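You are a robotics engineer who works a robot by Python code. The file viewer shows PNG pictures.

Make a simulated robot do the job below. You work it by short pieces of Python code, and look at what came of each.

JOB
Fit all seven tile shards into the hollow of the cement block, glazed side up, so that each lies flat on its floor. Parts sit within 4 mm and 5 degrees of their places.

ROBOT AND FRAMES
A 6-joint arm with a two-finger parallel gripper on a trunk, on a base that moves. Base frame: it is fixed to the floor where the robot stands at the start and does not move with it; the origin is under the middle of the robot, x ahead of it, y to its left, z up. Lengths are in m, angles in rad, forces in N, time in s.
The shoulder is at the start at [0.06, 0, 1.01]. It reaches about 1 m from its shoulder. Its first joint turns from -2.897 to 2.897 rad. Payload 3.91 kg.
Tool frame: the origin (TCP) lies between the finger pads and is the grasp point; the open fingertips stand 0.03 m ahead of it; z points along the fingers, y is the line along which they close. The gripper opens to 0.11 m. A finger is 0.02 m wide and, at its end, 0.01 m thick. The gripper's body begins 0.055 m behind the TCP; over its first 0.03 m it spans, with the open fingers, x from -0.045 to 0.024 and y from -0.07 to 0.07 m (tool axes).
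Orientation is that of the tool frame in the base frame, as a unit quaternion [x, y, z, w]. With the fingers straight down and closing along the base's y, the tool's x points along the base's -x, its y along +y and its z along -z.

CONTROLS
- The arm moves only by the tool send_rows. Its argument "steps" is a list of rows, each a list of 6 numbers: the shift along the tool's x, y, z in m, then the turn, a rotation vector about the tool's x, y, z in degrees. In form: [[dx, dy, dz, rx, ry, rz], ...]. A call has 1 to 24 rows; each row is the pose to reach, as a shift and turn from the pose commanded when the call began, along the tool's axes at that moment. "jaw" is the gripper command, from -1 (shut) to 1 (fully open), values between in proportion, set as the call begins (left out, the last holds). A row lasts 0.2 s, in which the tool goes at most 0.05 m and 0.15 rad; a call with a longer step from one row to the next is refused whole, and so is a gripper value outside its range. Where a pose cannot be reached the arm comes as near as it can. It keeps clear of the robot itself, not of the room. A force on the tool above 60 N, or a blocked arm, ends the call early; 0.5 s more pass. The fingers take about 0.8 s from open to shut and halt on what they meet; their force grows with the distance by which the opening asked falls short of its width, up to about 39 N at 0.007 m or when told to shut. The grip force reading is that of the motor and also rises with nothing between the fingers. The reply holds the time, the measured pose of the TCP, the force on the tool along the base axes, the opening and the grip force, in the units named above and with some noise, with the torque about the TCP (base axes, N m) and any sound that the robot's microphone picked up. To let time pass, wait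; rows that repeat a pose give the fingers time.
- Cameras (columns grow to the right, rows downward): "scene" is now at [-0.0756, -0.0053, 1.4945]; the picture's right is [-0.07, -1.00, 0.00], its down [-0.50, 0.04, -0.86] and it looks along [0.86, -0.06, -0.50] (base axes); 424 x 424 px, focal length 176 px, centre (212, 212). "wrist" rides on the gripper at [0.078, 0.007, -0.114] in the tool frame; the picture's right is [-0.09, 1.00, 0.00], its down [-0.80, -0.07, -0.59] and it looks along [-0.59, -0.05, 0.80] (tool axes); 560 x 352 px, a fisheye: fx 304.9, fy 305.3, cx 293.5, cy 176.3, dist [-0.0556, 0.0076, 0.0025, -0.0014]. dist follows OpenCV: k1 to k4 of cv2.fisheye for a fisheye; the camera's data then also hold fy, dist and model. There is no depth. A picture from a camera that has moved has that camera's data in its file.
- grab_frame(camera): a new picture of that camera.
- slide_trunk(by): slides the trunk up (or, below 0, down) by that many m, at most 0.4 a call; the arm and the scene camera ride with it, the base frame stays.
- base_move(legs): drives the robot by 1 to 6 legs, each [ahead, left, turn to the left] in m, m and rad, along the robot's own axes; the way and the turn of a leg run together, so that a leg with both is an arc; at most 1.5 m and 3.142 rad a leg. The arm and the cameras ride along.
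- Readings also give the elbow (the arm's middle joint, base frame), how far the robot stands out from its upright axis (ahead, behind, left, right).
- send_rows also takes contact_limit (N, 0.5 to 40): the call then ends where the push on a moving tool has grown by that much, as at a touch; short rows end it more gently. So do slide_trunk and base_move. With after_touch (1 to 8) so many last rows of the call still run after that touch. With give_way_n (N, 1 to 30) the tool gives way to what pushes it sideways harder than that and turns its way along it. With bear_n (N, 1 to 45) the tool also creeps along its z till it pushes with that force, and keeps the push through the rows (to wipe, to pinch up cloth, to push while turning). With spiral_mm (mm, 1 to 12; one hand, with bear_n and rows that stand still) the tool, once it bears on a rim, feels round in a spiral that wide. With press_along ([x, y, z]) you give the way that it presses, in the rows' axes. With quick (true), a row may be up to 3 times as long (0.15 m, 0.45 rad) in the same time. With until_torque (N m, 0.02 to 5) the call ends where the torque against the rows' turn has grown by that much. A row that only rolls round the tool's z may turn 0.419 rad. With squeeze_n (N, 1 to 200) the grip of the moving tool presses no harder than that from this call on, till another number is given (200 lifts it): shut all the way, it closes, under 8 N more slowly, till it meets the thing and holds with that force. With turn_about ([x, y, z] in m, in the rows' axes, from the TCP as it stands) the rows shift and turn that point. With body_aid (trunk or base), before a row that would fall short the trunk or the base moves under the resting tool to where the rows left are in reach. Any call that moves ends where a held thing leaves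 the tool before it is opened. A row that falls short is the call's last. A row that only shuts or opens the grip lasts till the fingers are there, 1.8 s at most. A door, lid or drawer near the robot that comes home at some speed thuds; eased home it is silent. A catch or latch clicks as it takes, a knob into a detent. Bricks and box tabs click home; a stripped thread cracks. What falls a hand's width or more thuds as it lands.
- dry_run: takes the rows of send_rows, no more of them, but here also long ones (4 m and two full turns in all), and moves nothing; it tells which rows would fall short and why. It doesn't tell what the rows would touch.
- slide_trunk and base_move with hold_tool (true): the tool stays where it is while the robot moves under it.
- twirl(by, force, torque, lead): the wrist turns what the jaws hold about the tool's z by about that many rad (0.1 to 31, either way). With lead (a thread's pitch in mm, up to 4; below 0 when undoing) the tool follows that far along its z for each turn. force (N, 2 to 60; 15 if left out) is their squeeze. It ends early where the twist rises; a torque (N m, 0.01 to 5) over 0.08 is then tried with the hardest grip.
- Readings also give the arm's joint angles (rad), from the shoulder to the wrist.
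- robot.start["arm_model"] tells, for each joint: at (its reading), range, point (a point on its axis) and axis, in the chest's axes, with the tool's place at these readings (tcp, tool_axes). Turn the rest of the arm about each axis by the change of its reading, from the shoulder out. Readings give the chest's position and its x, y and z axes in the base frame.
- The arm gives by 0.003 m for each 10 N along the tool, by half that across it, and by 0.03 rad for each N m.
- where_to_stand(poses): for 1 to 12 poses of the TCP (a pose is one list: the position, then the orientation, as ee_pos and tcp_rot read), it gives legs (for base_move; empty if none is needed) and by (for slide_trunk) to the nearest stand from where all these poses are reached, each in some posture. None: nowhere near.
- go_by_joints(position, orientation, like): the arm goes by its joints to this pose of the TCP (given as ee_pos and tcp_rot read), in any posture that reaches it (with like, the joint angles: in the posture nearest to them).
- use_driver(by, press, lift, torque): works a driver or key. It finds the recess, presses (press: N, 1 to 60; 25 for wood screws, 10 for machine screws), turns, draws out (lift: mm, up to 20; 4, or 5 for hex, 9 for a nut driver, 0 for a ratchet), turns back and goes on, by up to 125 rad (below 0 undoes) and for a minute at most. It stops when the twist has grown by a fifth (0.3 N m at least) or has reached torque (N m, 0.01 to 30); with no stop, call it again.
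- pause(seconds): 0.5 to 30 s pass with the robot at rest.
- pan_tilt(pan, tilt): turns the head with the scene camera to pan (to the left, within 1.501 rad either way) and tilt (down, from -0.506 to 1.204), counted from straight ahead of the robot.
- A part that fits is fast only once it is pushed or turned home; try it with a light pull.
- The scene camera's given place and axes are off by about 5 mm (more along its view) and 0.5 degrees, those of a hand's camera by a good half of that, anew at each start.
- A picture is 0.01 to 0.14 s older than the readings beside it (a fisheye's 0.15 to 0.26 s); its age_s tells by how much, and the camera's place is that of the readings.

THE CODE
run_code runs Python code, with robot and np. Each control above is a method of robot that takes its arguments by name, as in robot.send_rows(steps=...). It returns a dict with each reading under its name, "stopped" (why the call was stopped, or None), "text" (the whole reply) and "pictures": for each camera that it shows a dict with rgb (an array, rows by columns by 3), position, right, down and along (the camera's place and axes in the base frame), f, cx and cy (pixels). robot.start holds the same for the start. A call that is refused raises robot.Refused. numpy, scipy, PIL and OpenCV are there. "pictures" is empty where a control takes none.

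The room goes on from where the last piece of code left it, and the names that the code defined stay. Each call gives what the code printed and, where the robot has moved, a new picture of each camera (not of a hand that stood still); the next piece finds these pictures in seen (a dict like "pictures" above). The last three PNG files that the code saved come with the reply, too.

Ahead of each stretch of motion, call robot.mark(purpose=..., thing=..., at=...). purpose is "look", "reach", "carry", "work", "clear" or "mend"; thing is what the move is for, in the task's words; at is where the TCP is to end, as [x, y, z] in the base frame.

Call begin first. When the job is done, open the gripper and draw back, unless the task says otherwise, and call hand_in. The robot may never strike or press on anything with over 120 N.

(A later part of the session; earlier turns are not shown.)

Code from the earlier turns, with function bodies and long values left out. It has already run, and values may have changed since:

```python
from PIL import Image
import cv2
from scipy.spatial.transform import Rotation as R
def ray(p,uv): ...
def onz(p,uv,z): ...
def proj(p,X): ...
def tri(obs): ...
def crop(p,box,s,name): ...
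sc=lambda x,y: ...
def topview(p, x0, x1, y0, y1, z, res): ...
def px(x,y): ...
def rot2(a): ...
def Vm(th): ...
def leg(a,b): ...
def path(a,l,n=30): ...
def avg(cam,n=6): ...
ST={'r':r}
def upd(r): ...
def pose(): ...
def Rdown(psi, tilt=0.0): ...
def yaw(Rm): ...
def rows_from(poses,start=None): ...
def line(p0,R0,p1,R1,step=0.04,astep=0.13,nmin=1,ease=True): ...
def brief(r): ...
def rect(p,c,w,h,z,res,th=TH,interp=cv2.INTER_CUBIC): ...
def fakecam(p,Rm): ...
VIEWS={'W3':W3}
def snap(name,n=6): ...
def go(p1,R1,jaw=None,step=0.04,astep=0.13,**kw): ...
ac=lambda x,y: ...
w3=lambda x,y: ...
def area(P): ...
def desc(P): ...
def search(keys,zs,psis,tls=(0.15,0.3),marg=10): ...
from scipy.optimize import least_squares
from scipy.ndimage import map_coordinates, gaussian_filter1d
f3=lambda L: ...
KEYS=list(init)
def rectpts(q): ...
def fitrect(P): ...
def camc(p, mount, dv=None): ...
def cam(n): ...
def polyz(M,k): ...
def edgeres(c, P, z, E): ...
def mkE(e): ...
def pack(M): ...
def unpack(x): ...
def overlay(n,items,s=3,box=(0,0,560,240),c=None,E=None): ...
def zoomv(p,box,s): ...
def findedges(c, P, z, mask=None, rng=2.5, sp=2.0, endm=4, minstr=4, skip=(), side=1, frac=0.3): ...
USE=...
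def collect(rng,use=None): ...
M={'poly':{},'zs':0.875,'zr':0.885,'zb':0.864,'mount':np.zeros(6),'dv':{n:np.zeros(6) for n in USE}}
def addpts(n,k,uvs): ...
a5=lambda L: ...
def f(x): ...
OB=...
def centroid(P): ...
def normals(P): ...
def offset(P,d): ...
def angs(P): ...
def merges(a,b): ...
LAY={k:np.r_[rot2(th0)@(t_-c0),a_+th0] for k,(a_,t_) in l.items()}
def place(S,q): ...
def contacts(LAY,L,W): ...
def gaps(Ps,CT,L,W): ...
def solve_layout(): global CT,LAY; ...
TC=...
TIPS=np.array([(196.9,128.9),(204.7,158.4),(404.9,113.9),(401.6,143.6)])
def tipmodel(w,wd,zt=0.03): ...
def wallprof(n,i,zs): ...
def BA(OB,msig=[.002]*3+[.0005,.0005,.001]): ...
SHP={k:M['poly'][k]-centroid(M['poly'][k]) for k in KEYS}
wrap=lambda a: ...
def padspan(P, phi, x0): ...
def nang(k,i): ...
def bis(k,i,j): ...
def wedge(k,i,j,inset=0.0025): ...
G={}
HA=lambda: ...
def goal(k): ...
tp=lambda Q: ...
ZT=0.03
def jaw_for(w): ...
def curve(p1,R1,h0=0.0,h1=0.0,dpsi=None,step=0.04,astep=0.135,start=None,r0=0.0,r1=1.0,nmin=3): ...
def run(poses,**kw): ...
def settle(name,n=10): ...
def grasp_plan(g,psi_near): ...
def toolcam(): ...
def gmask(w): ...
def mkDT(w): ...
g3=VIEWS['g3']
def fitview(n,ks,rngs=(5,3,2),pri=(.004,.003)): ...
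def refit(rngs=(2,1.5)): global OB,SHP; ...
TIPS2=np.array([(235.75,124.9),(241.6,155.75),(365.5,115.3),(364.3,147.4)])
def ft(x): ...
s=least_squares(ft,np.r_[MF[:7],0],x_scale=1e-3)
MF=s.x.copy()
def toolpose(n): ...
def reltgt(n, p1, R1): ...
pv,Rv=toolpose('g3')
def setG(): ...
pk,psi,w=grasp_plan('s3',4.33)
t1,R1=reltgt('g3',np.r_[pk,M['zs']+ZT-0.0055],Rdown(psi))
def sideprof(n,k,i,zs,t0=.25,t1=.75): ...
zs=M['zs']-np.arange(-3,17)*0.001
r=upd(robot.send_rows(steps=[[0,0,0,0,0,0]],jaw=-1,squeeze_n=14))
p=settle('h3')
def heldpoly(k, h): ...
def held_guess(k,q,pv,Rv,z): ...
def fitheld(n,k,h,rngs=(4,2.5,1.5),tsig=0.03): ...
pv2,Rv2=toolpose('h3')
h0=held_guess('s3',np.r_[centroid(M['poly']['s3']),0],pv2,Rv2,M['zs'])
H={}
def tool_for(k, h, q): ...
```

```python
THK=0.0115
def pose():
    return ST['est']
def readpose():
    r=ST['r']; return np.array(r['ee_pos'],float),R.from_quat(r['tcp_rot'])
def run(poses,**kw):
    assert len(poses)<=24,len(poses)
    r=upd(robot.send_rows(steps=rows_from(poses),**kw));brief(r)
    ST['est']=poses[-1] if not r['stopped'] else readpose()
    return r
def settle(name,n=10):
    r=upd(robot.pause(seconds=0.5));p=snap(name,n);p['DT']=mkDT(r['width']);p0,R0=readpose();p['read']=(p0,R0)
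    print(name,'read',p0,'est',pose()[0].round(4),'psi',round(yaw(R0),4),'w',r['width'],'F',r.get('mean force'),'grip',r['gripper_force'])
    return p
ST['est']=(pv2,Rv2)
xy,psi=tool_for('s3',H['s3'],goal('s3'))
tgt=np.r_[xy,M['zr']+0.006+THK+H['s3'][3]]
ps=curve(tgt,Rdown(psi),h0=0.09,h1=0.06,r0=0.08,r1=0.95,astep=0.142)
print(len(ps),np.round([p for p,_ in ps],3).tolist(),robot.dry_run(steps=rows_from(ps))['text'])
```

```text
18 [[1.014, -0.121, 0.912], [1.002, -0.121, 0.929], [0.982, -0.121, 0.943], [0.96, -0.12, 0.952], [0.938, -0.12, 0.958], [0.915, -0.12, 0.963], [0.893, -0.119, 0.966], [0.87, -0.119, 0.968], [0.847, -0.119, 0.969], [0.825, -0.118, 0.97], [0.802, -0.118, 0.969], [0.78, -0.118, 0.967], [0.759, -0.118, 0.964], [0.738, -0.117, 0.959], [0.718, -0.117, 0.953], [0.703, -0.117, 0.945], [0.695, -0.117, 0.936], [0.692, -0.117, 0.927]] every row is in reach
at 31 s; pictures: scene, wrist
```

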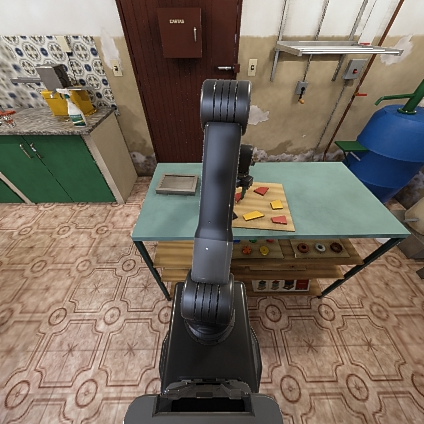

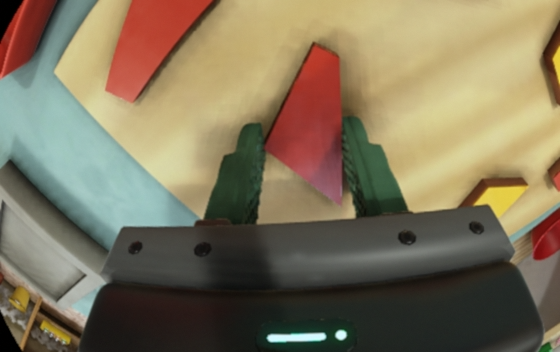

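```python
tgt[2]+=0.002
ps=curve(tgt,Rdown(psi),h0=0.09,h1=0.06,r0=0.08,r1=0.95,astep=0.135)
robot.mark(purpose="carry",thing="pointed red tile shard",at=[float(v) for v in np.r_[xy,0.913]])
run(ps)
p=settle('p3')
def heldmask(n,k,h,pad=0.0):
    c=toolcam();m=gmask(VIEWS[n]['width']);T_=heldpoly(k,h)
    cv2.fillConvexPoly(m,cv2.convexHull(np.round(proj(c,np.vstack([T_,T_+[0,0,THK]]))).astype(np.int32)),1)
    return cv2.distanceTransform(1-np.pad(m,1,constant_values=1),cv2.DIST_L2,5)[1:-1,1:-1]
H['s3']=fitheld('p3','s3',H['s3'])
p['DTh']=p['DT'];p['DT']=heldmask('p3','s3',H['s3'])
fitview('p3',['hol','out'],rngs=(7,4,2,1.5))
pv,Rv=toolpose('p3');print(pv,yaw(Rv),Rv.as_matrix()[:,2])
Image.fromarray(overlay('p3',[polyz(M,'hol'),polyz(M,'out'),(pv+Rv.apply(heldpoly('s3',H['s3'])),None)])).save('a.png')
```

```text
{'stopped': None, 't': 35.7, 'ee_pos': [0.6933, -0.1179, 0.9287], 'tcp_rot': [0.914, -0.407, 0.003, 0.001], 'contact_force': [0.1, 0.4, -0.8], 'width': 0.0397, 'gripper_force': 12.2, 'joint angles': [-0.37, 0.925, 0.0, 1.009, 0.0, 1.213, -0.094]}
["joints allow a turn about the tool's z of: [2.967, -2.793]"]
p3 read [ 0.6934 -0.1178  0.9288] est [ 0.6922 -0.1167  0.9289] psi 2.3037 w 0.0397 F [-0.13, -0.06, -0.25] grip 11.6
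p3 s3 held x,y mm [3.14 5.86] yaw 1.9525 grip depth mm 5.78 tilt deg [-1.17  1.  ] n [14 66 58 61] rms 0.36
p3 dv [-0.0016  0.0021 -0.0015  0.0008 -0.002  -0.0012] n 267 cost 16.3
[ 0.69282842 -0.11798483  0.92648583] 2.3030852712301413 [ 0.00180913 -0.00549393 -0.99998327]
at 36 s; pictures: scene, wrist, a.png
```

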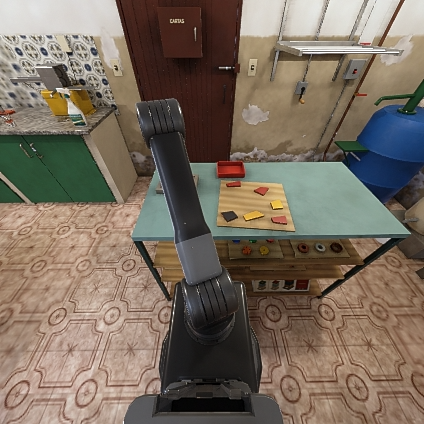

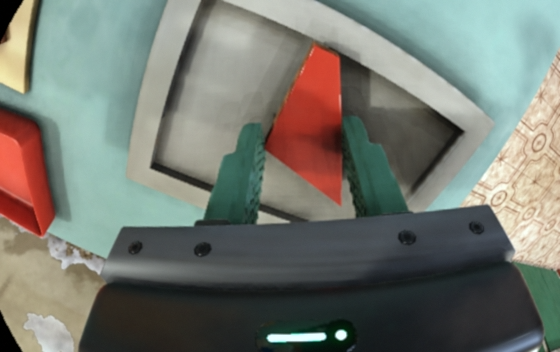

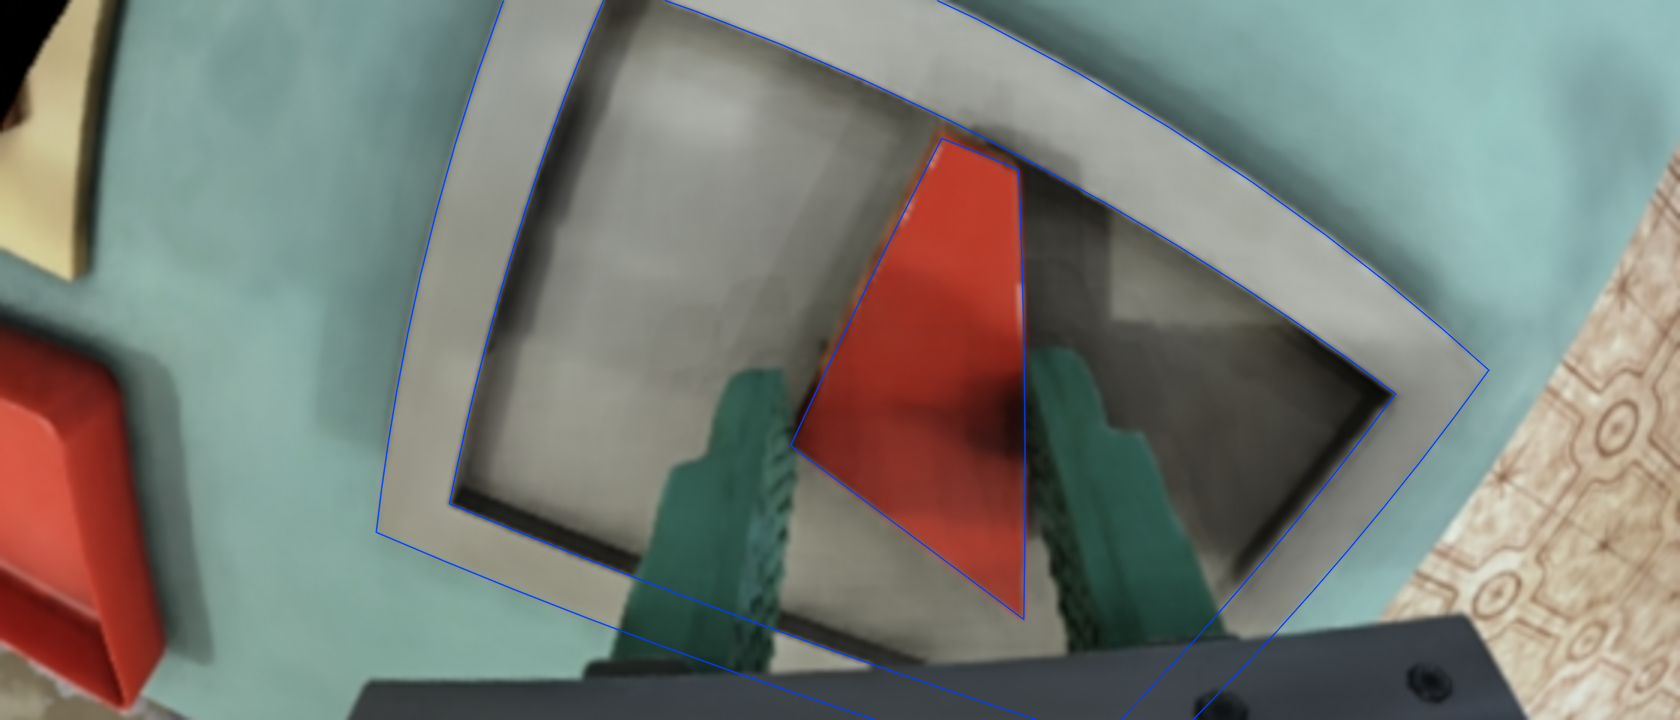

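```python
USE['p3']=['hol','out']
USE['h3']=['s1','s2','s5','s6','brd','hol','out']
refit();setG()
def wallprof(n,i,zs,t0,t1):
    c=cam(n);P=rectpts(M['hol']);a,b=P[i],P[(i+1)%4];ts=np.linspace(t0,t1,40);out=[]
    for z in zs:
        uv=proj(c,np.c_[a+ts[:,None]*(b-a),np.full(40,z)]);out.append(map_coordinates(c['rgb'].astype(float).mean(2),[uv[:,1],uv[:,0]],order=1).mean())
    return np.array(out)
zs=M['zr']-np.arange(-3,14,1)*0.001
print(wallprof('p3',2,zs,.08,.25).round());print(wallprof('p3',3,zs,.6,.8).round())
H['s3']=fitheld('p3','s3',H['s3'],tsig=0.01) if False else H['s3']
p=VIEWS['p3'];DTk=p['DT'];p['DT']=p['DTh'];H['s3']=fitheld('p3','s3',H['s3'],tsig=0.01);p['DT']=DTk
pv,Rv=toolpose('p3');print(pv,yaw(Rv),Rv.as_matrix()[:,2])
xy,psi=tool_for('s3',H['s3'],goal('s3'));print(xy,psi)
```

```text
3410 99.6 [0.8752 0.886  0.8637] [-0.0048  0.0001 -0.0026 -0.0038 -0.002   0.005 ] [ 0.6826 -0.1082  0.1877  0.1691  0.1151]
W3 [ 0.0002  0.0018 -0.0018 -0.0002  0.0019  0.0012]
A [ 0.002   0.0031 -0.0004 -0.0015  0.0006  0.0007]
B [ 0.0003  0.0011 -0.0002  0.0022  0.0001  0.0009]
C [-0.0006 -0.001   0.0155 -0.0034  0.0047  0.0003]
C2 [ 0.0001  0.0007 -0.0001 -0.0009  0.0002  0.001 ]
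g3 [ 0.0006  0.0027 -0.0002  0.0001 -0.0004 -0.0001]
p3 [-0.0018  0.0012 -0.0004  0.0002 -0.0009 -0.0005]
h3 [-0.0001  0.0016 -0.      0.0009  0.0005 -0.0007]
s1 (68.5d) 85.2 (90.5d) 19.2 (105.8d) 72.7 (95.1d) 42.7  area 2364
s2 (63.5d) 43.0 (139.2d) 49.0 (72.6d) 57.7 (84.7d) 69.7  area 2689
s3 (116.4d) 12.3 (93.2d) 58.9 (108.1d) 59.4 (42.4d) 89.6  area 2154
s4 (94.3d) 58.5 (69.4d) 53.4 (110.9d) 43.5 (85.3d) 50.4  area 2554
s5 (75.2d) 68.1 (88.4d) 24.5 (112.0d) 59.2 (84.4d) 46.7  area 2211
s6 (58.6d) 44.0 (115.9d) 71.7 (95.1d) 30.7 (90.4d) 94.0  area 2861
s7 (90.9d) 40.9 (106.0d) 61.0 (71.7d) 58.6 (91.4d) 56.3  area 2850
gap, wall gap [1.4844183  1.80745583] rms 0.27671313568868733 0.6563058805478261
[147. 144. 122.  79.  42.  32.  32.  31.  28.  30.  47.  70.  85.  91.
  96. 101. 108.]
[108. 106. 102.  93.  76.  56.  39.  28.  23.  21.  24.  31.  39.  45.
  48.  50.  51.]
p3 s3 held x,y mm [3.   5.92] yaw 1.9517 grip depth mm 5.27 tilt deg [-0.31  0.42] n [13 67 58 61] rms 0.43
[ 0.69242329 -0.11764237  0.92765528] 2.3038193603522226 [ 0.00243614 -0.00471631 -0.99998591]
[ 0.6917258 -0.1160684] 2.30483324250007
at 36 s; pictures: none, as the robot has not moved
```

```python
def lower(xy,psi,zend,over=0.0,fine=0.0008,nfine=4,zcorr=0.003):
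    p0,R0=pose();R1=Rdown(psi);rv=(R0.inv()*R1).as_rotvec()
    zs=[];z=p0[2];st=0.0015
    while z>zend-over+1e-5:
        rem=z-zend
        st=min(st*1.6,0.004,max(fine,rem*0.35));z=max(z-st,zend-over);zs.append(z)
    out=[]
    for z in zs:
        a=min(1,(p0[2]-z)/zcorr)
        out.append((np.r_[p0[:2]+(np.array(xy)-p0[:2])*a,z],R0*R.from_rotvec(rv*a)))
    return out
ST['est']=(pv,Rv)
ZF=M['zr']-0.0075
ps=lower(xy,psi,ZF+THK+H['s3'][3],over=0.003);print(np.round([p[2] for p,_ in ps],4))
robot.mark(purpose="carry",thing="pointed red tile shard",at=[float(v) for v in np.r_[xy,ZF+THK+H['s3'][3]]])
r=run(ps,contact_limit=3);print(r['text'])
p=settle('q3')
def measure(n,k,extra=(),rngs=(6,3,2,1.5),tsig=0.01,show=True):
    p=VIEWS[n];p['DT']=mkDT(p['width']);H[k]=fitheld(n,k,H[k],tsig=tsig)
    p['DT']=heldmask(n,k,H[k])
    fitview(n,['hol','out']+list(extra),rngs=rngs)
    pv,Rv=toolpose(n);X=pv+Rv.apply(heldpoly(k,H[k]));c=pv+Rv.apply(H[k][[0,1,3]])
    q=np.r_[c[:2],H[k][2]+yaw(Rv)];g=goal(k)
    print('tool',pv.round(4),'tilt',Rv.as_matrix()[:2,2].round(4),'shard top z',c[2].round(4),'off mm (hollow axes)',(rot2(-M['hol'][2])@(q[:2]-g[:2])*1000).round(2),'deg',round(np.degrees(wrap(q[2]-g[2])),2))
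    if show: Image.fromarray(overlay(n,[polyz(M,j) for j in ['hol','out']+list(extra)]+[(X,None)])).save('a.png')
    return pv,Rv,q
pv,Rv,q=measure('q3','s3')
```

```text
[0.9253 0.9216 0.9192 0.9176 0.9166 0.9158 0.915  0.9142 0.9134 0.9126
 0.9118 0.9118]
{'stopped': "stopped in row 11: the force on the tool changed by as much as was asked; the commanded pose now lies on the row's line, as far along as the tool got", 't': 38.9, 'ee_pos': [0.6938, -0.1158, 0.9159], 'tcp_rot': [0.914, -0.406, 0.001, -0.002], 'contact_force': [-0.7, 0.1, -0.2], 'width': 0.0397, 'gripper_force': 11.9, 'joint angles': [-0.372, 0.939, 0.0, 1.019, -0.003, 1.18, -0.091]}
["joints allow a turn about the tool's z of: [2.967, -2.793]", "stopped in row 11: the force on the tool changed by as much as was asked; the commanded pose now lies on the row's line, as far along as the tool got"]
t: 38.9
ee_pos: [0.6938, -0.1158, 0.9159]
tcp_rot: [0.914, -0.406, 0.001, -0.002]
contact_force: [-0.7, 0.1, -0.2]
ft_torque: [-0.02, 0.02, -0.01]
width: 0.0397
gripper_force: 11.9
joint angles: [-0.372, 0.939, 0.0, 1.019, -0.003, 1.18, -0.091]
elbow: [0.8299, -0.4115, 1.3056]
joints allow a turn about the tool's z of: [2.967, -2.793]
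trunk travel left (down, up): [-0.425, 0.115]
robot x, y, heading: [1.035, -0.7173, 1.844]
stands out: [0.722, 0.28, 0.28, 0.28]
chest position: [1.0335, -0.7217, 1.0102]
chest axes: [[-0.2653, 0.9642, -0.0017], [-0.9642, -0.2653, -0.0008], [-0.0012, 0.0014, 1.0]]
head pan, tilt: [-0.002, 0.801]
stopped in row 11: the force on the tool changed by as much as was asked; the commanded pose now lies on the row's line, as far along as the tool got
q3 read [ 0.6939 -0.1158  0.9159] est [ 0.6938 -0.1158  0.9159] psi 2.3055 w 0.0397 F [-0.68, 0.03, 0.14] grip 11.4
q3 s3 held x,y mm [3.13 6.05] yaw 1.9543 grip depth mm 5.57 tilt deg [-0.37  0.12] n [13 68 58 61] rms 0.37
q3 dv [-0.0009  0.002   0.0001  0.0006  0.      0.001 ] n 275 cost 10.8
tool [ 0.6917 -0.1167  0.9146] tilt [0.0001 0.0031] shard top z 0.8902 off mm (hollow axes) [-0.18 -0.72] deg 0.11
at 39 s; pictures: scene, wrist, a.png
```

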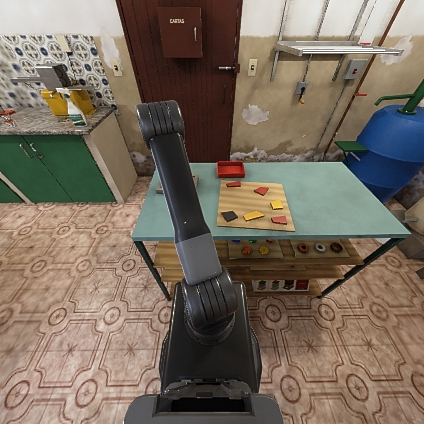

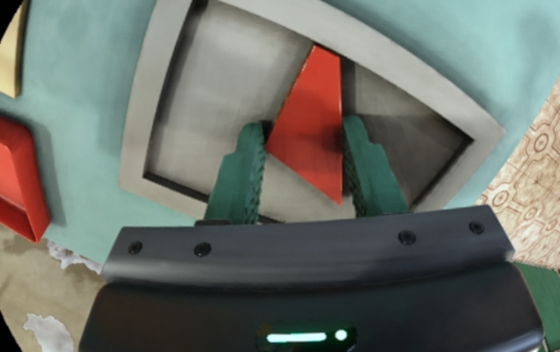

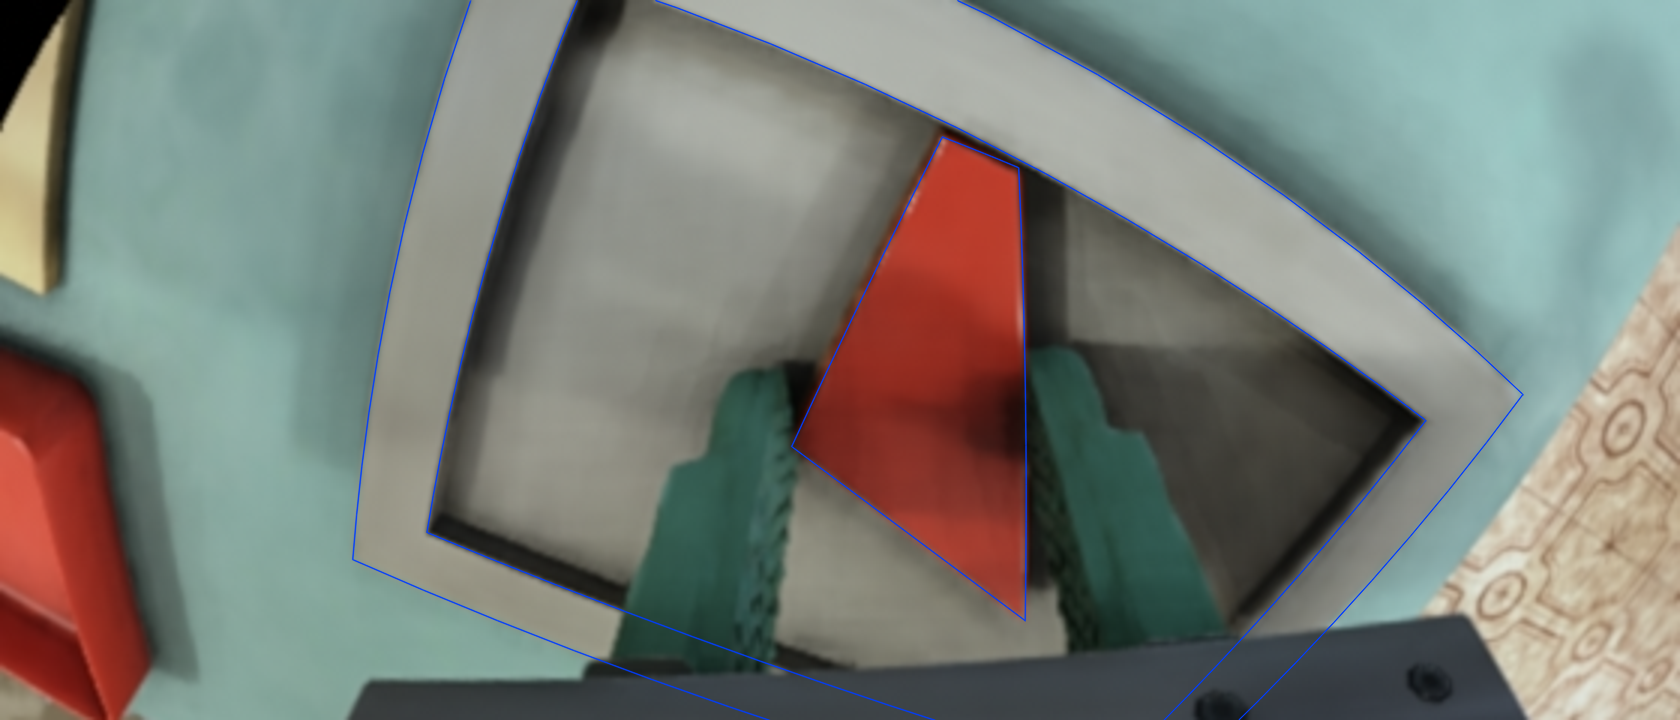

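```python
USE['q3']=['hol','out']
PLACED={'s3':q.copy()};ZTOP=0.8902
ST['est']=(pv,Rv)
robot.mark(purpose="clear",thing="pointed red tile shard",at=[float(v) for v in pv])
r=upd(robot.send_rows(steps=[[0,0,0,0,0,0]],jaw=jaw_for(0.050)));brief(r)
p=snap('r3');p['DT']=mkDT(r['width'])
def reach(g,psi_near,name,thing,clear=0.022,h0=0.07,h1=0.05):
    pk,psi,w=grasp_plan(g,psi_near)
    tgt=np.r_[pk,M['zs']+ZT+0.02]
    ps=curve(tgt,Rdown(psi),h0=h0,h1=h1,r0=0.1,r1=0.95)
    d=robot.dry_run(steps=rows_from(ps))['text'];print(len(ps),d)
    assert d.startswith('every row')
    robot.mark(purpose="reach",thing=thing,at=[float(v) for v in tgt-[0,0,0.025]])
    run(ps,jaw=jaw_for(w+clear))
    p=settle(name)
    ks=[k for k in KEYS if k not in PLACED]+['brd']
    fitview(name,ks,rngs=(6,4,2,1.5));USE[name]=ks
    Image.fromarray(overlay(name,[polyz(M,k) for k in ks])).save('a.png')
assert r['width']>0.046
crop(p,(100,0,520,230),3,'b.png')
reach('s2',1.03,'g2',"kite-shaped red tile shard")
```

```text
{'stopped': None, 't': 40.2, 'ee_pos': [0.6923, -0.1165, 0.9153], 'tcp_rot': [0.914, -0.406, 0.001, -0.002], 'contact_force': [0.3, -1.2, 0.0], 'width': 0.0498, 'gripper_force': 0.1, 'joint angles': [-0.374, 0.941, 0.0, 1.019, -0.003, 1.182, -0.089]}
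['mean force: [-0.17, 0.39, -0.03]', "joints allow a turn about the tool's z of: [2.967, -2.793]"]
15 every row is in reach
{'stopped': None, 't': 44.3, 'ee_pos': [1.1343, -0.0426, 0.926], 'tcp_rot': [-0.49, 0.872, -0.003, -0.001], 'contact_force': [-0.2, -1.8, 0.3], 'width': 0.0696, 'gripper_force': 0.2, 'joint angles': [0.346, 0.918, 0.0, 1.03, -0.002, 1.196, 0.468]}
["joints allow a turn about the tool's z of: [2.443, -3.491]"]
g2 read [ 1.1345 -0.0427  0.926 ] est [ 1.1334 -0.0418  0.9252] psi 1.0239 w 0.0696 F [0.15, -0.2, 0.19] grip 0.0
g2 dv [ 0.0024 -0.0005 -0.0019 -0.0001 -0.0013  0.0011] n 536 cost 24.0
at 45 s; pictures: scene, wrist, b.png, a.png
```

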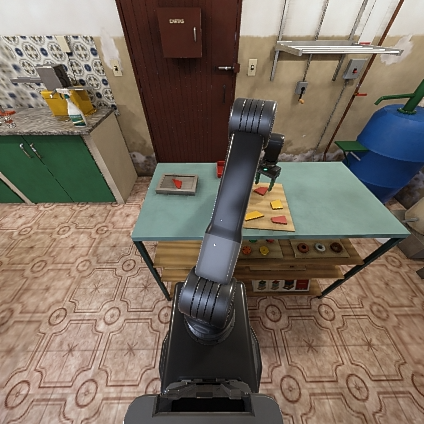

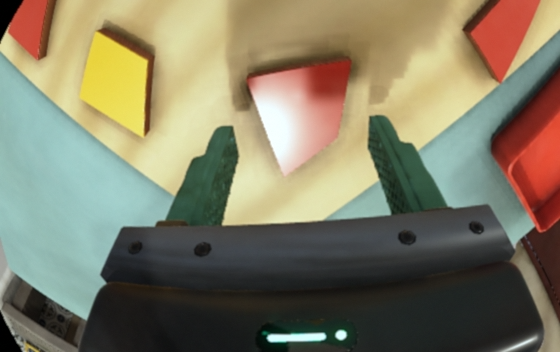

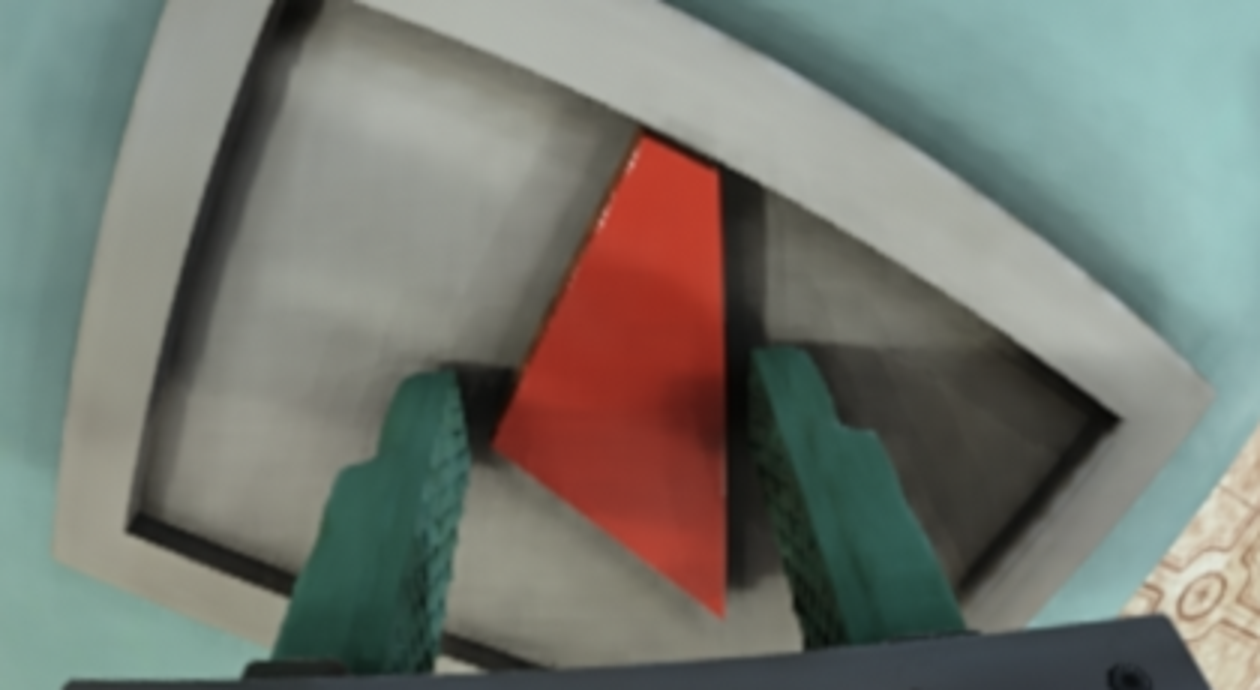

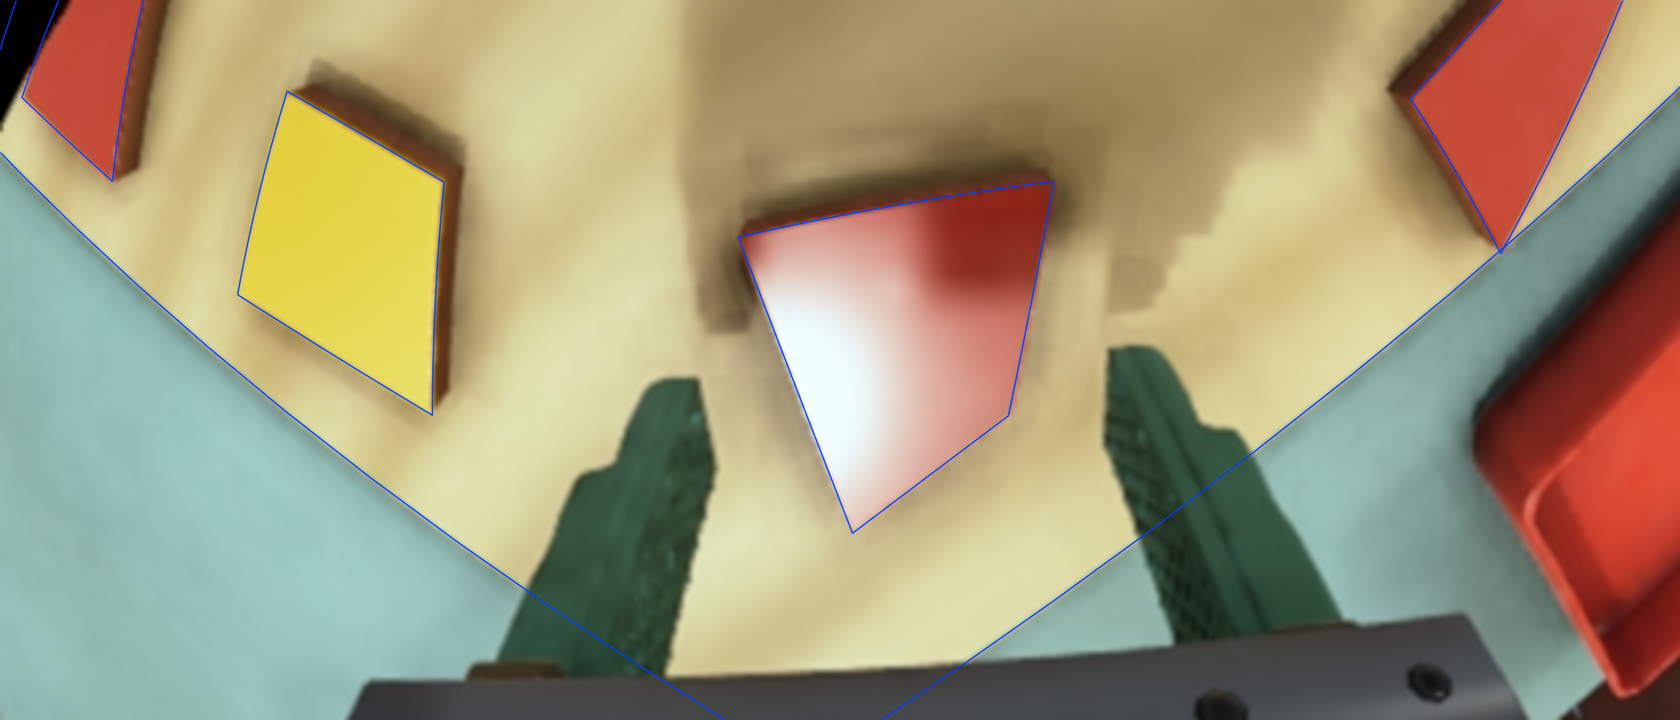

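```python
def to_hol(q): return np.r_[rot2(-HA())@(q[:2]-M['hol'][:2]),q[2]-HA()]
def from_hol(l): return np.r_[M['hol'][:2]+rot2(HA())@l[:2],l[2]+HA()]
PLACED['s3']=to_hol(PLACED['s3']);DZ=ZTOP-M['zr'];print(DZ)
def refit(rngs=(1.5,)):
    global OB,SHP
    for rng in rngs:
        OB=collect(rng);m,s=BA(OB);dv=M['dv'];dv.update(m['dv']);M.update(m);M['dv']=dv
    print(len(s.fun),round(s.cost,1),np.round([M['zs'],M['zr'],M['zb']],4),M['mount'].round(4),M['hol'].round(4))
    SHP={k:M['poly'][k]-centroid(M['poly'][k]) for k in KEYS}
    for k in KEYS: print(k,desc(M['poly'][k]))
    solve_layout();setG()
def grip(g,psi_near,view,depth,thing,sq=14):
    k=g[:2]
    pv,Rv=toolpose(view);ST['est']=(pv,Rv)
    pk,psi,w=grasp_plan(g,psi_near);t1=np.r_[pk,M['zs']+ZT-depth];R1=Rdown(psi)
    print('move',(t1-pv).round(4),'dpsi',round(wrap(psi-yaw(Rv)),4),'expected width',round(w,4))
    assert np.linalg.norm((t1-pv)[:2])<0.005 and abs(t1[2]-pv[2]+0.025)<0.007
    robot.mark(purpose="reach",thing=thing,at=[float(v) for v in t1])
    run(curve(t1,R1,step=0.011,nmin=4))
    r=upd(robot.send_rows(steps=[[0,0,0,0,0,0]],jaw=-1,squeeze_n=sq));brief(r)
    n='h'+k[1];p=snap(n);p['DT']=mkDT(r['width'])
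    h0=held_guess(k,np.r_[centroid(M['poly'][k]),0],t1,R1,M['zs']);print('planned',h0.round(4))
    H[k]=fitheld(n,k,h0,rngs=(6,4,2.5,1.5),tsig=0.01)
    Image.fromarray(overlay(n,[(heldpoly(k,H[k]),None)],s=5,box=(180,10,430,230),c=dict(toolcam(),rgb=p['rgb']))).save('a.png')
refit((2,1.5))
grip('s2',1.03,'g2',0.006,"kite-shaped red tile shard")
```

```text
0.004173738209867883
4227 130.1 [0.8748 0.8857 0.8634] [-0.0054  0.0007 -0.0024 -0.004  -0.0021  0.0048] [ 0.6824 -0.1081  0.188   0.1691  0.1152]
s1 (69.5d) 84.6 (90.5d) 19.2 (105.8d) 72.9 (94.2d) 42.4  area 2353
s2 (64.4d) 43.1 (138.2d) 49.2 (72.5d) 58.0 (84.9d) 69.2  area 2706
s3 (116.4d) 12.3 (93.2d) 58.9 (108.1d) 59.4 (42.4d) 89.7  area 2158
s4 (94.7d) 58.6 (69.0d) 53.5 (111.0d) 43.5 (85.3d) 50.2  area 2553
s5 (74.9d) 68.3 (88.4d) 24.5 (111.9d) 59.1 (84.8d) 46.7  area 2210
s6 (58.6d) 44.0 (115.9d) 71.7 (95.1d) 30.7 (90.4d) 94.1  area 2866
s7 (90.9d) 40.9 (106.0d) 61.1 (71.7d) 58.7 (91.4d) 56.4  area 2856
gap, wall gap [1.62674673 1.68158686] rms 0.2599119295774293 0.5355894539422026
move [ 0.0016  0.0028 -0.0254] dpsi 0.0029 expected width 0.0477
{'stopped': None, 't': 46.2, 'ee_pos': [1.1358, -0.0411, 0.901], 'tcp_rot': [-0.491, 0.871, 0.002, 0.0], 'contact_force': [-0.2, -0.4, 0.7], 'width': 0.0696, 'gripper_force': 0.2, 'joint angles': [0.351, 0.951, 0.0, 1.04, 0.002, 1.147, 0.463]}
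["joints allow a turn about the tool's z of: [2.443, -3.491]"]
{'stopped': None, 't': 48.5, 'ee_pos': [1.1359, -0.0409, 0.901], 'tcp_rot': [-0.491, 0.871, 0.001, 0.0], 'contact_force': [0.9, -0.5, -0.1], 'width': 0.047, 'gripper_force': 11.0, 'joint angles': [0.349, 0.951, 0.0, 1.038, 0.0, 1.147, 0.463]}
['mean force: [0.04, 0.05, -0.05]', "joints allow a turn about the tool's z of: [2.443, -3.491]"]
planned [ 6.7000e-03 -3.0000e-04 -1.0303e+00  2.4000e-02  0.0000e+00  0.0000e+00]
h2 s2 held x,y mm [ 7.58 -0.33] yaw -1.024 grip depth mm 4.77 tilt deg [0.05 0.53] n [44 37 78 55] rms 0.43
at 49 s; pictures: scene, wrist, a.png
```

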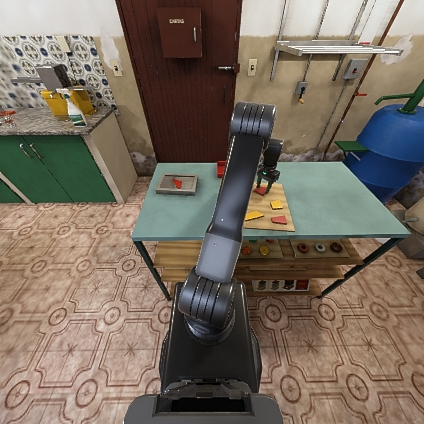

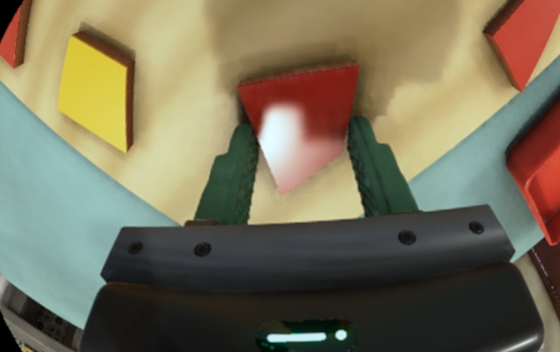

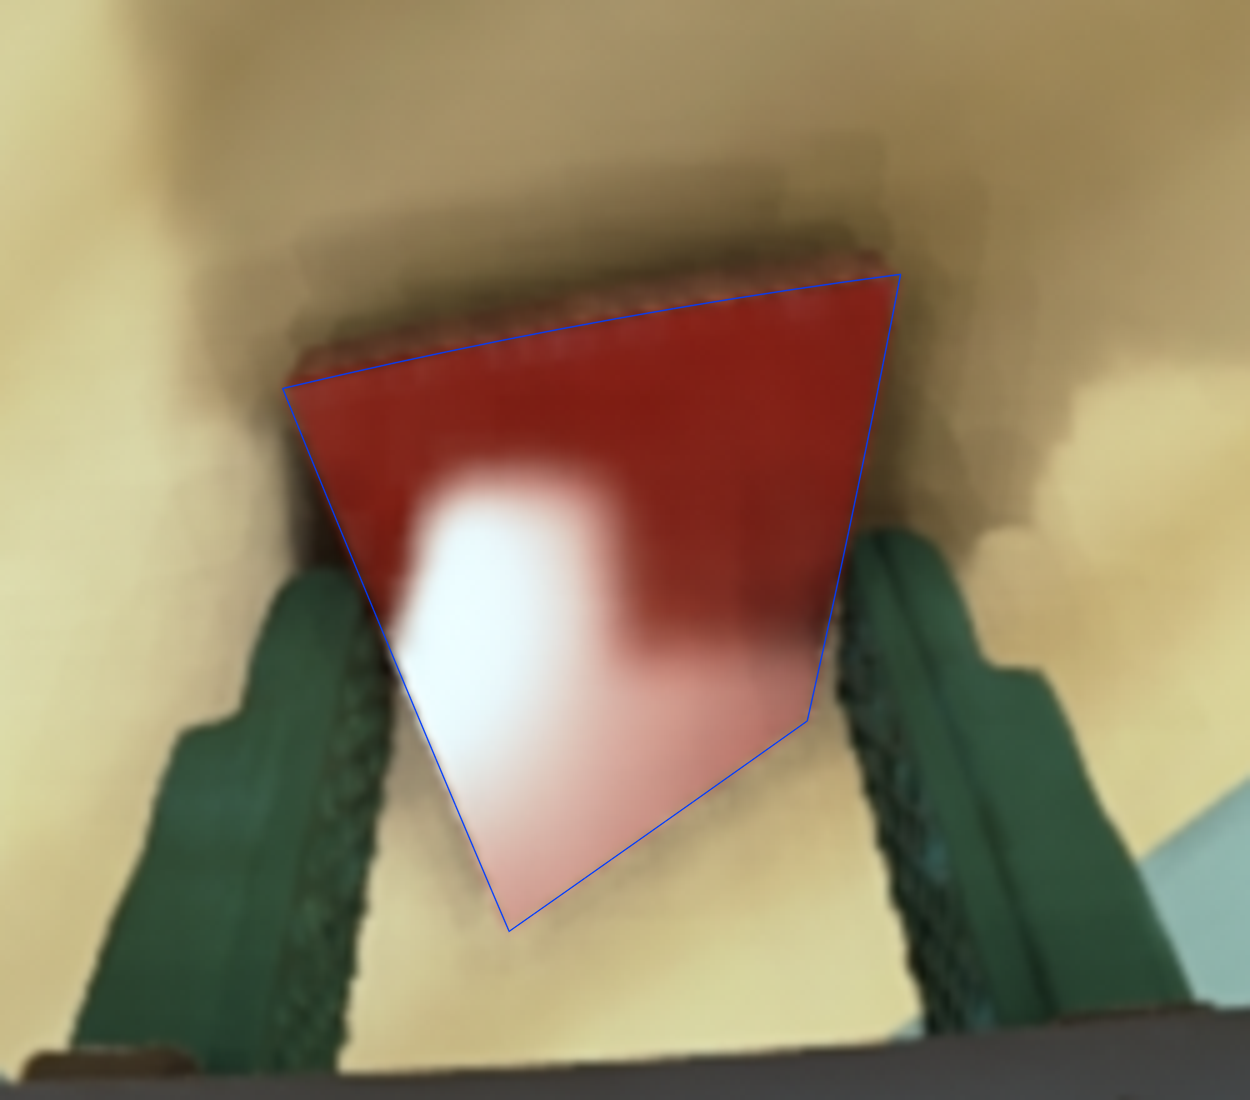

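```python
_polyz=polyz
def polyz(m,k):
    if k.startswith('P'): return place(SHP[k[1:]],from_hol(PLACED[k[1:]])),M['zr']+DZ
    return _polyz(m,k)
def fitplaced(n,ks,rngs=(3,2,1.5),store=True):
    c=cam(n);out={}
    for k in ks:
        l=PLACED[k].copy();z=M['zr']+DZ
        for rng in rngs:
            e=findedges(c,place(SHP[k],from_hol(l)),z,mask=VIEWS[n]['DT']+1,rng=rng,sp=1.5)
            if len(e)<8: break
            E=mkE(e)
            def f(x):
                q=edgeres(c,place(SHP[k],from_hol(x)),z,E)/0.8
                return np.r_[np.sign(q)*np.sqrt(np.log1p(q*q*4)/4),(x-PLACED[k])/[.0004,.0004,.012]]
            l=least_squares(f,l,x_scale=[1e-3,1e-3,.02]).x
        else:
            print(' ',k,'seen off its place by',(-(l-LAY[k])[:2]*1000).round(2),round(np.degrees(wrap(l[2]-LAY[k][2])),2),'was',(-(PLACED[k]-LAY[k])[:2]*1000).round(2),round(np.degrees(wrap(PLACED[k][2]-LAY[k][2])),2),'n',np.bincount(E['i'],minlength=4))
            out[k]=l
    if store: PLACED.update(out)
    return out
def target(k):
    # best pose of k, with the placed shards fixed and the others free: even gaps, kept near the nominal layout
    free=[j for j in KEYS if j not in PLACED];L,W=M['hol'][3:5]
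    def Pz(x): 
        Ps={j:place(SHP[j],PLACED[j]) for j in PLACED};Ps.update({j:place(SHP[j],x[3*i:3*i+3]) for i,j in enumerate(free)});return Ps
    s=least_squares(lambda x:np.exp(-gaps(Pz(x),CT,L,W)/0.002),np.concatenate([LAY[j] for j in free]),x_scale=1e-3)
    i=free.index(k);l=s.x[3*i:3*i+3];g=gaps(Pz(s.x),CT,L,W)
    print('target',k,'vs nominal',(-(l-LAY[k])[:2]*1000).round(2),round(np.degrees(l[2]-LAY[k][2]),2),'min gap',round(g.min()*1000,2),'own',[(c[3] if c[0]==k else c[0],round(float(v)*1000,1)) for c,v in zip(CT,g) if k in(c[0],c[3])])
    return from_hol(l)
def gapsnow(k,q):
    Ps={j:place(SHP[j],PLACED.get(j,LAY[j])) for j in KEYS};Ps[k]=place(SHP[k],to_hol(q));g=gaps(Ps,CT,*M['hol'][3:5])
    print('gaps',[(c[3] if c[0]==k else c[0],round(float(v)*1000,1)) for c,v in zip(CT,g) if k in(c[0],c[3])])
def carry(k,thing,h0=0.09,h1=0.06):
    xy,psi=tool_for(k,H[k],target(k))
    tgt=np.r_[xy,M['zr']+DZ+0.005+THK+H[k][3]]
    ps=curve(tgt,Rdown(psi),h0=h0,h1=h1,r0=0.08,r1=0.95,step=0.036)
    d=robot.dry_run(steps=rows_from(ps))['text'];print(len(ps),d);assert d.startswith('every row')
    robot.mark(purpose="carry",thing=thing,at=[float(v) for v in np.r_[xy,tgt[2]-0.015]])
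    run(ps)
    return look('p'+k[1],k)
def look(n,k):
    settle(n)
    pv,Rv,q=measure(n,k,show=False);USE[n]=['hol','out']
    fitplaced(n,list(PLACED));gapsnow(k,q)
    Image.fromarray(overlay(n,[polyz(M,j) for j in ['hol','out']+['P'+j for j in PLACED]]+[(pv+Rv.apply(heldpoly(k,H[k])),None)])).save('a.png')
    ST['est']=(pv,Rv);return pv,Rv,q
def checkpick(k):
    n='h'+k[1];fitview(n,[j for j in KEYS if j not in PLACED and j!=k]+['brd']);pv,Rv=toolpose(n)
    print('tool by board',pv.round(4),'est',pose()[0].round(4),'grip depth by board',round((M['zs']+ZT-pv[2])*1000,2))
checkpick('s2')
pv,Rv,q=carry('s2',"kite-shaped red tile shard")
```

```text
h2 dv [ 0.0006  0.0009  0.0005 -0.0002 -0.0014 -0.0002] n 350 cost 7.6
tool by board [ 1.1336 -0.0414  0.9006] est [ 1.1333 -0.0415  0.8988] grip depth by board 4.24
target s2 vs nominal [-0.22 -0.65] -0.3 min gap 0.57 own [('s1', 2.3), ('s1', 3.2), ('s3', 2.1), ('s3', 1.5), ('w', 1.6), ('w', 1.7), ('s6', 1.9), ('s6', 1.7)]
18 every row is in reach
{'stopped': None, 't': 53.1, 'ee_pos': [0.6375, -0.1123, 0.9344], 'tcp_rot': [-0.035, 0.999, 0.0, 0.0], 'contact_force': [-0.5, -0.6, -1.8], 'width': 0.047, 'gripper_force': 11.8, 'joint angles': [-0.433, 0.991, 0.0, 0.855, 0.0, 1.293, 2.203]}
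["joints allow a turn about the tool's z of: [0.698, -5.061]"]
p2 read [ 0.6374 -0.1124  0.9345] est [ 0.6348 -0.1161  0.9316] psi 0.072 w 0.047 F [-0.37, -0.32, -0.18] grip 11.7
p2 s2 held x,y mm [ 7.62 -0.41] yaw -1.0267 grip depth mm 4.99 tilt deg [-0.22 -0.29] n [44 38 79 54] rms 0.43
p2 dv [ 0.0022 -0.0004  0.0012 -0.0016  0.001   0.0007] n 202 cost 23.5
tool [ 0.6342 -0.1115  0.935 ] tilt [0.0021 0.0009] shard top z 0.91 off mm (hollow axes) [0.   3.89] deg -0.47
  s3 seen off its place by [-0.04 -0.11] 0.22 was [-0.16 -0.63] 0.26 n [ 0  0 28 11]
gaps [('s1', -2.5), ('s1', -1.5), ('s3', -0.0), ('s3', -0.7), ('w', 1.9), ('w', 1.9), ('s6', 5.9), ('s6', 5.5)]
at 54 s; pictures: scene, wrist, a.png
```

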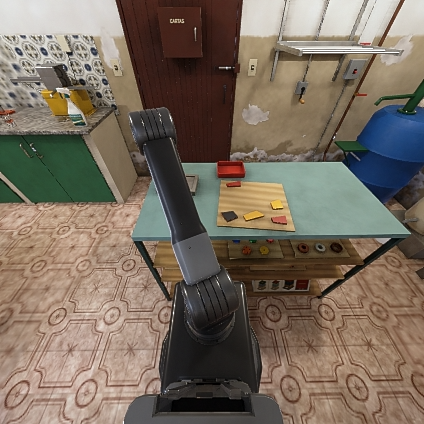

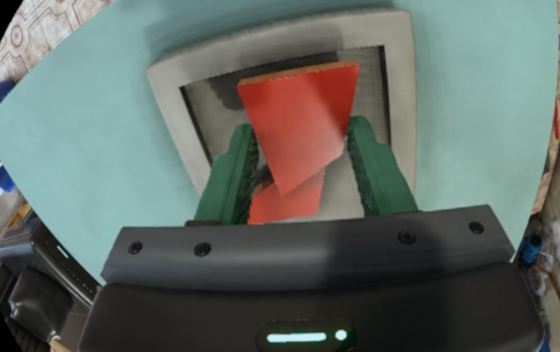

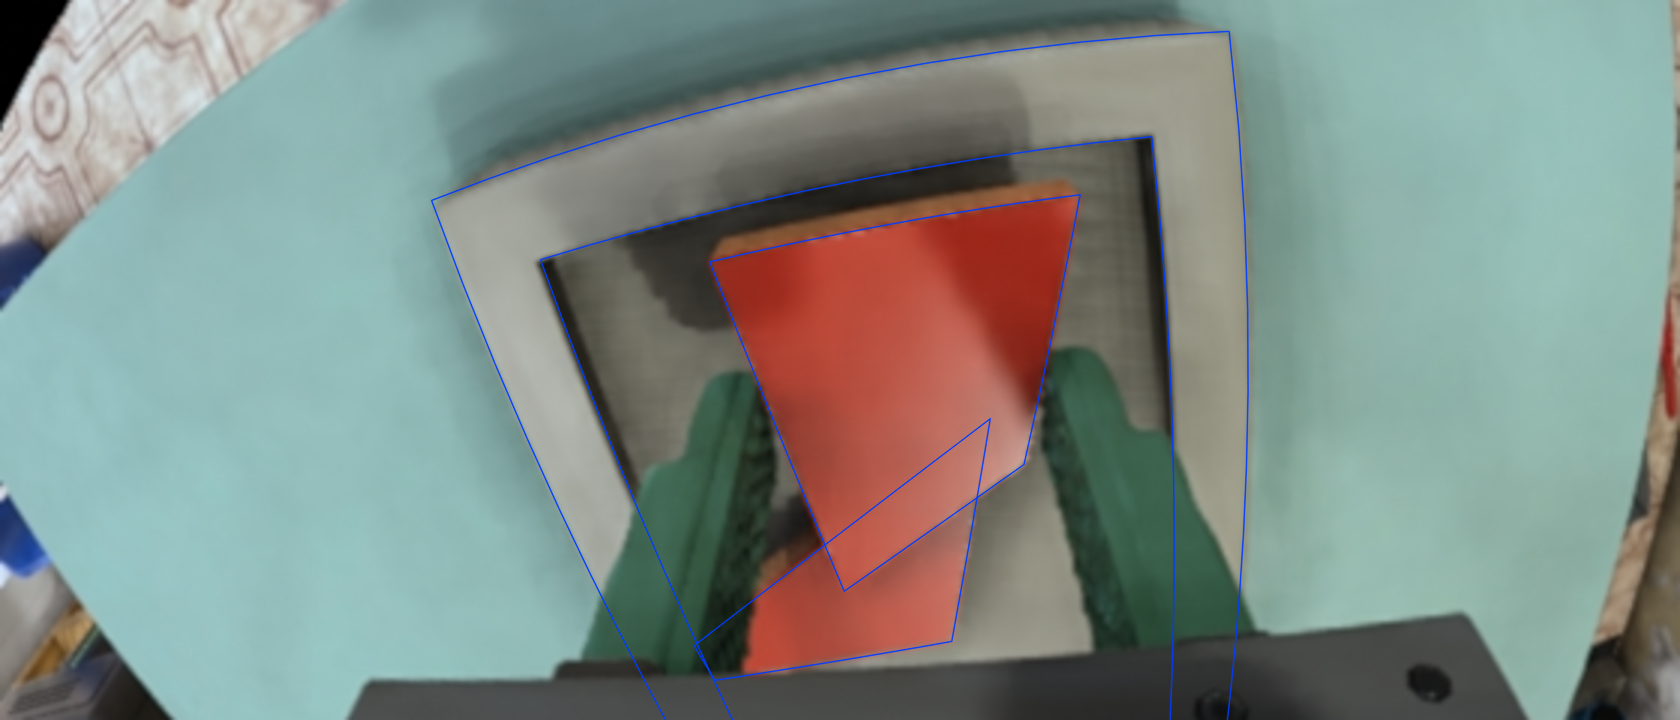

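```python
PLACED['s3']=LAY['s3']+np.array([0.00012,0.00048,np.radians(0.22)])
ST['cmd']=(pv.copy(),Rdown(yaw(Rv)-0.002))
def pose(): return ST['cmd']
def run(poses,**kw):
    assert len(poses)<=24,len(poses)
    r=upd(robot.send_rows(steps=rows_from(poses),**kw));brief(r)
    ST['cmd']=poses[-1];ST['stopped']=bool(r['stopped'])
    return r
def observe(pv,Rv):
    # keep the measured pose, and nudge the estimate of the commanded pose toward it
    pc,Rc=ST['cmd']
    if ST.get('stopped'): pc=np.r_[pc[:2],pv[2]];ST['stopped']=False
    e=(Rv*Rc.inv()).as_rotvec();print('  meas-cmd mm',((pv-pc)*1000).round(2),'rot',e.round(4))
    ST['cmd']=(pc+0.5*(pv-pc),R.from_rotvec(0.3*e)*Rc);ST['meas']=(pv,Rv)
def rel(p1,psi):
    # commanded pose that moves the measured pose onto p1, psi
    pc,Rc=ST['cmd'];pv,Rv=ST['meas']
    return pc+(np.array(p1)-pv),yaw(Rc)+wrap(psi-yaw(Rv))
ST['meas']=(pv,Rv)
def look(n,k):
    settle(n)
    pv,Rv,q=measure(n,k,show=False);USE[n]=['hol','out']
    fitplaced(n,list(PLACED),store=False);gapsnow(k,q)
    Image.fromarray(overlay(n,[polyz(M,j) for j in ['hol','out']+['P'+j for j in PLACED]]+[(pv+Rv.apply(heldpoly(k,H[k])),None)])).save('a.png')
    observe(pv,Rv);return pv,Rv,q
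def setdown(k,thing,ztop,over=0.0025,zcorr=0.006,tq=None,**kw):
    xy,psi=tool_for(k,H[k],target(k) if tq is None else tq)
    p1,ps1=rel(np.r_[xy,ztop+H[k][3]],psi)
    ps=lower(p1[:2],ps1,p1[2],over=over,zcorr=zcorr);print(np.round([p[2] for p,_ in ps],4))
    robot.mark(purpose="carry",thing=thing,at=[float(v) for v in p1])
    return run(ps,**kw)
setdown('s2',"kite-shaped red tile shard",M['zr']+DZ,contact_limit=3)
pv,Rv,q=look('q2','s2')
```

```text
target s2 vs nominal [-0.17 -0.59] -0.29 min gap 0.72 own [('s1', 2.2), ('s1', 3.2), ('s3', 2.1), ('s3', 1.5), ('w', 1.7), ('w', 1.8), ('s6', 1.9), ('s6', 1.8)]
[0.9326 0.9288 0.9248 0.9213 0.9191 0.9176 0.9167 0.9159 0.9151 0.9143
 0.9135 0.9127 0.9124]
{'stopped': "stopped in row 11: the force on the tool changed by as much as was asked; the commanded pose now lies on the row's line, as far along as the tool got", 't': 56.3, 'ee_pos': [0.6385, -0.1182, 0.9168], 'tcp_rot': [-0.036, 0.999, 0.0, 0.0], 'contact_force': [0.5, 0.6, 0.8], 'width': 0.047, 'gripper_force': 11.4, 'joint angles': [-0.438, 1.004, 0.0, 0.888, 0.0, 1.246, 2.206]}
["joints allow a turn about the tool's z of: [0.698, -5.061]", "stopped in row 11: the force on the tool changed by as much as was asked; the commanded pose now lies on the row's line, as far along as the tool got"]
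q2 read [ 0.6385 -0.1182  0.9168] est [ 0.6349 -0.1159  0.9124] psi 0.072 w 0.047 F [0.09, 0.34, 0.35] grip 11.7
q2 s2 held x,y mm [ 7.93 -0.37] yaw -1.0263 grip depth mm 5.49 tilt deg [-0.06 -0.14] n [44 38 78 53] rms 0.35
q2 dv [ 0.0018 -0.0009  0.002  -0.002   0.0007  0.0015] n 181 cost 18.3
tool [ 0.6341 -0.1163  0.9159] tilt [0.0021 0.0033] shard top z 0.8913 off mm (hollow axes) [-1.27 -0.63] deg -0.58
  s3 seen off its place by [-0.57 -0.27] -0.03 was [-0.12 -0.48] 0.22 n [ 0  0 32 18]
gaps [('s1', 2.2), ('s1', 3.2), ('s3', 3.3), ('s3', 2.5), ('w', 0.7), ('w', 0.5), ('s6', 1.6), ('s6', 1.0)]
  meas-cmd mm [-0.81 -0.39  0.  ] rot [ 0.0033 -0.0021 -0.0035]
at 57 s; pictures: scene, wrist, a.png
```

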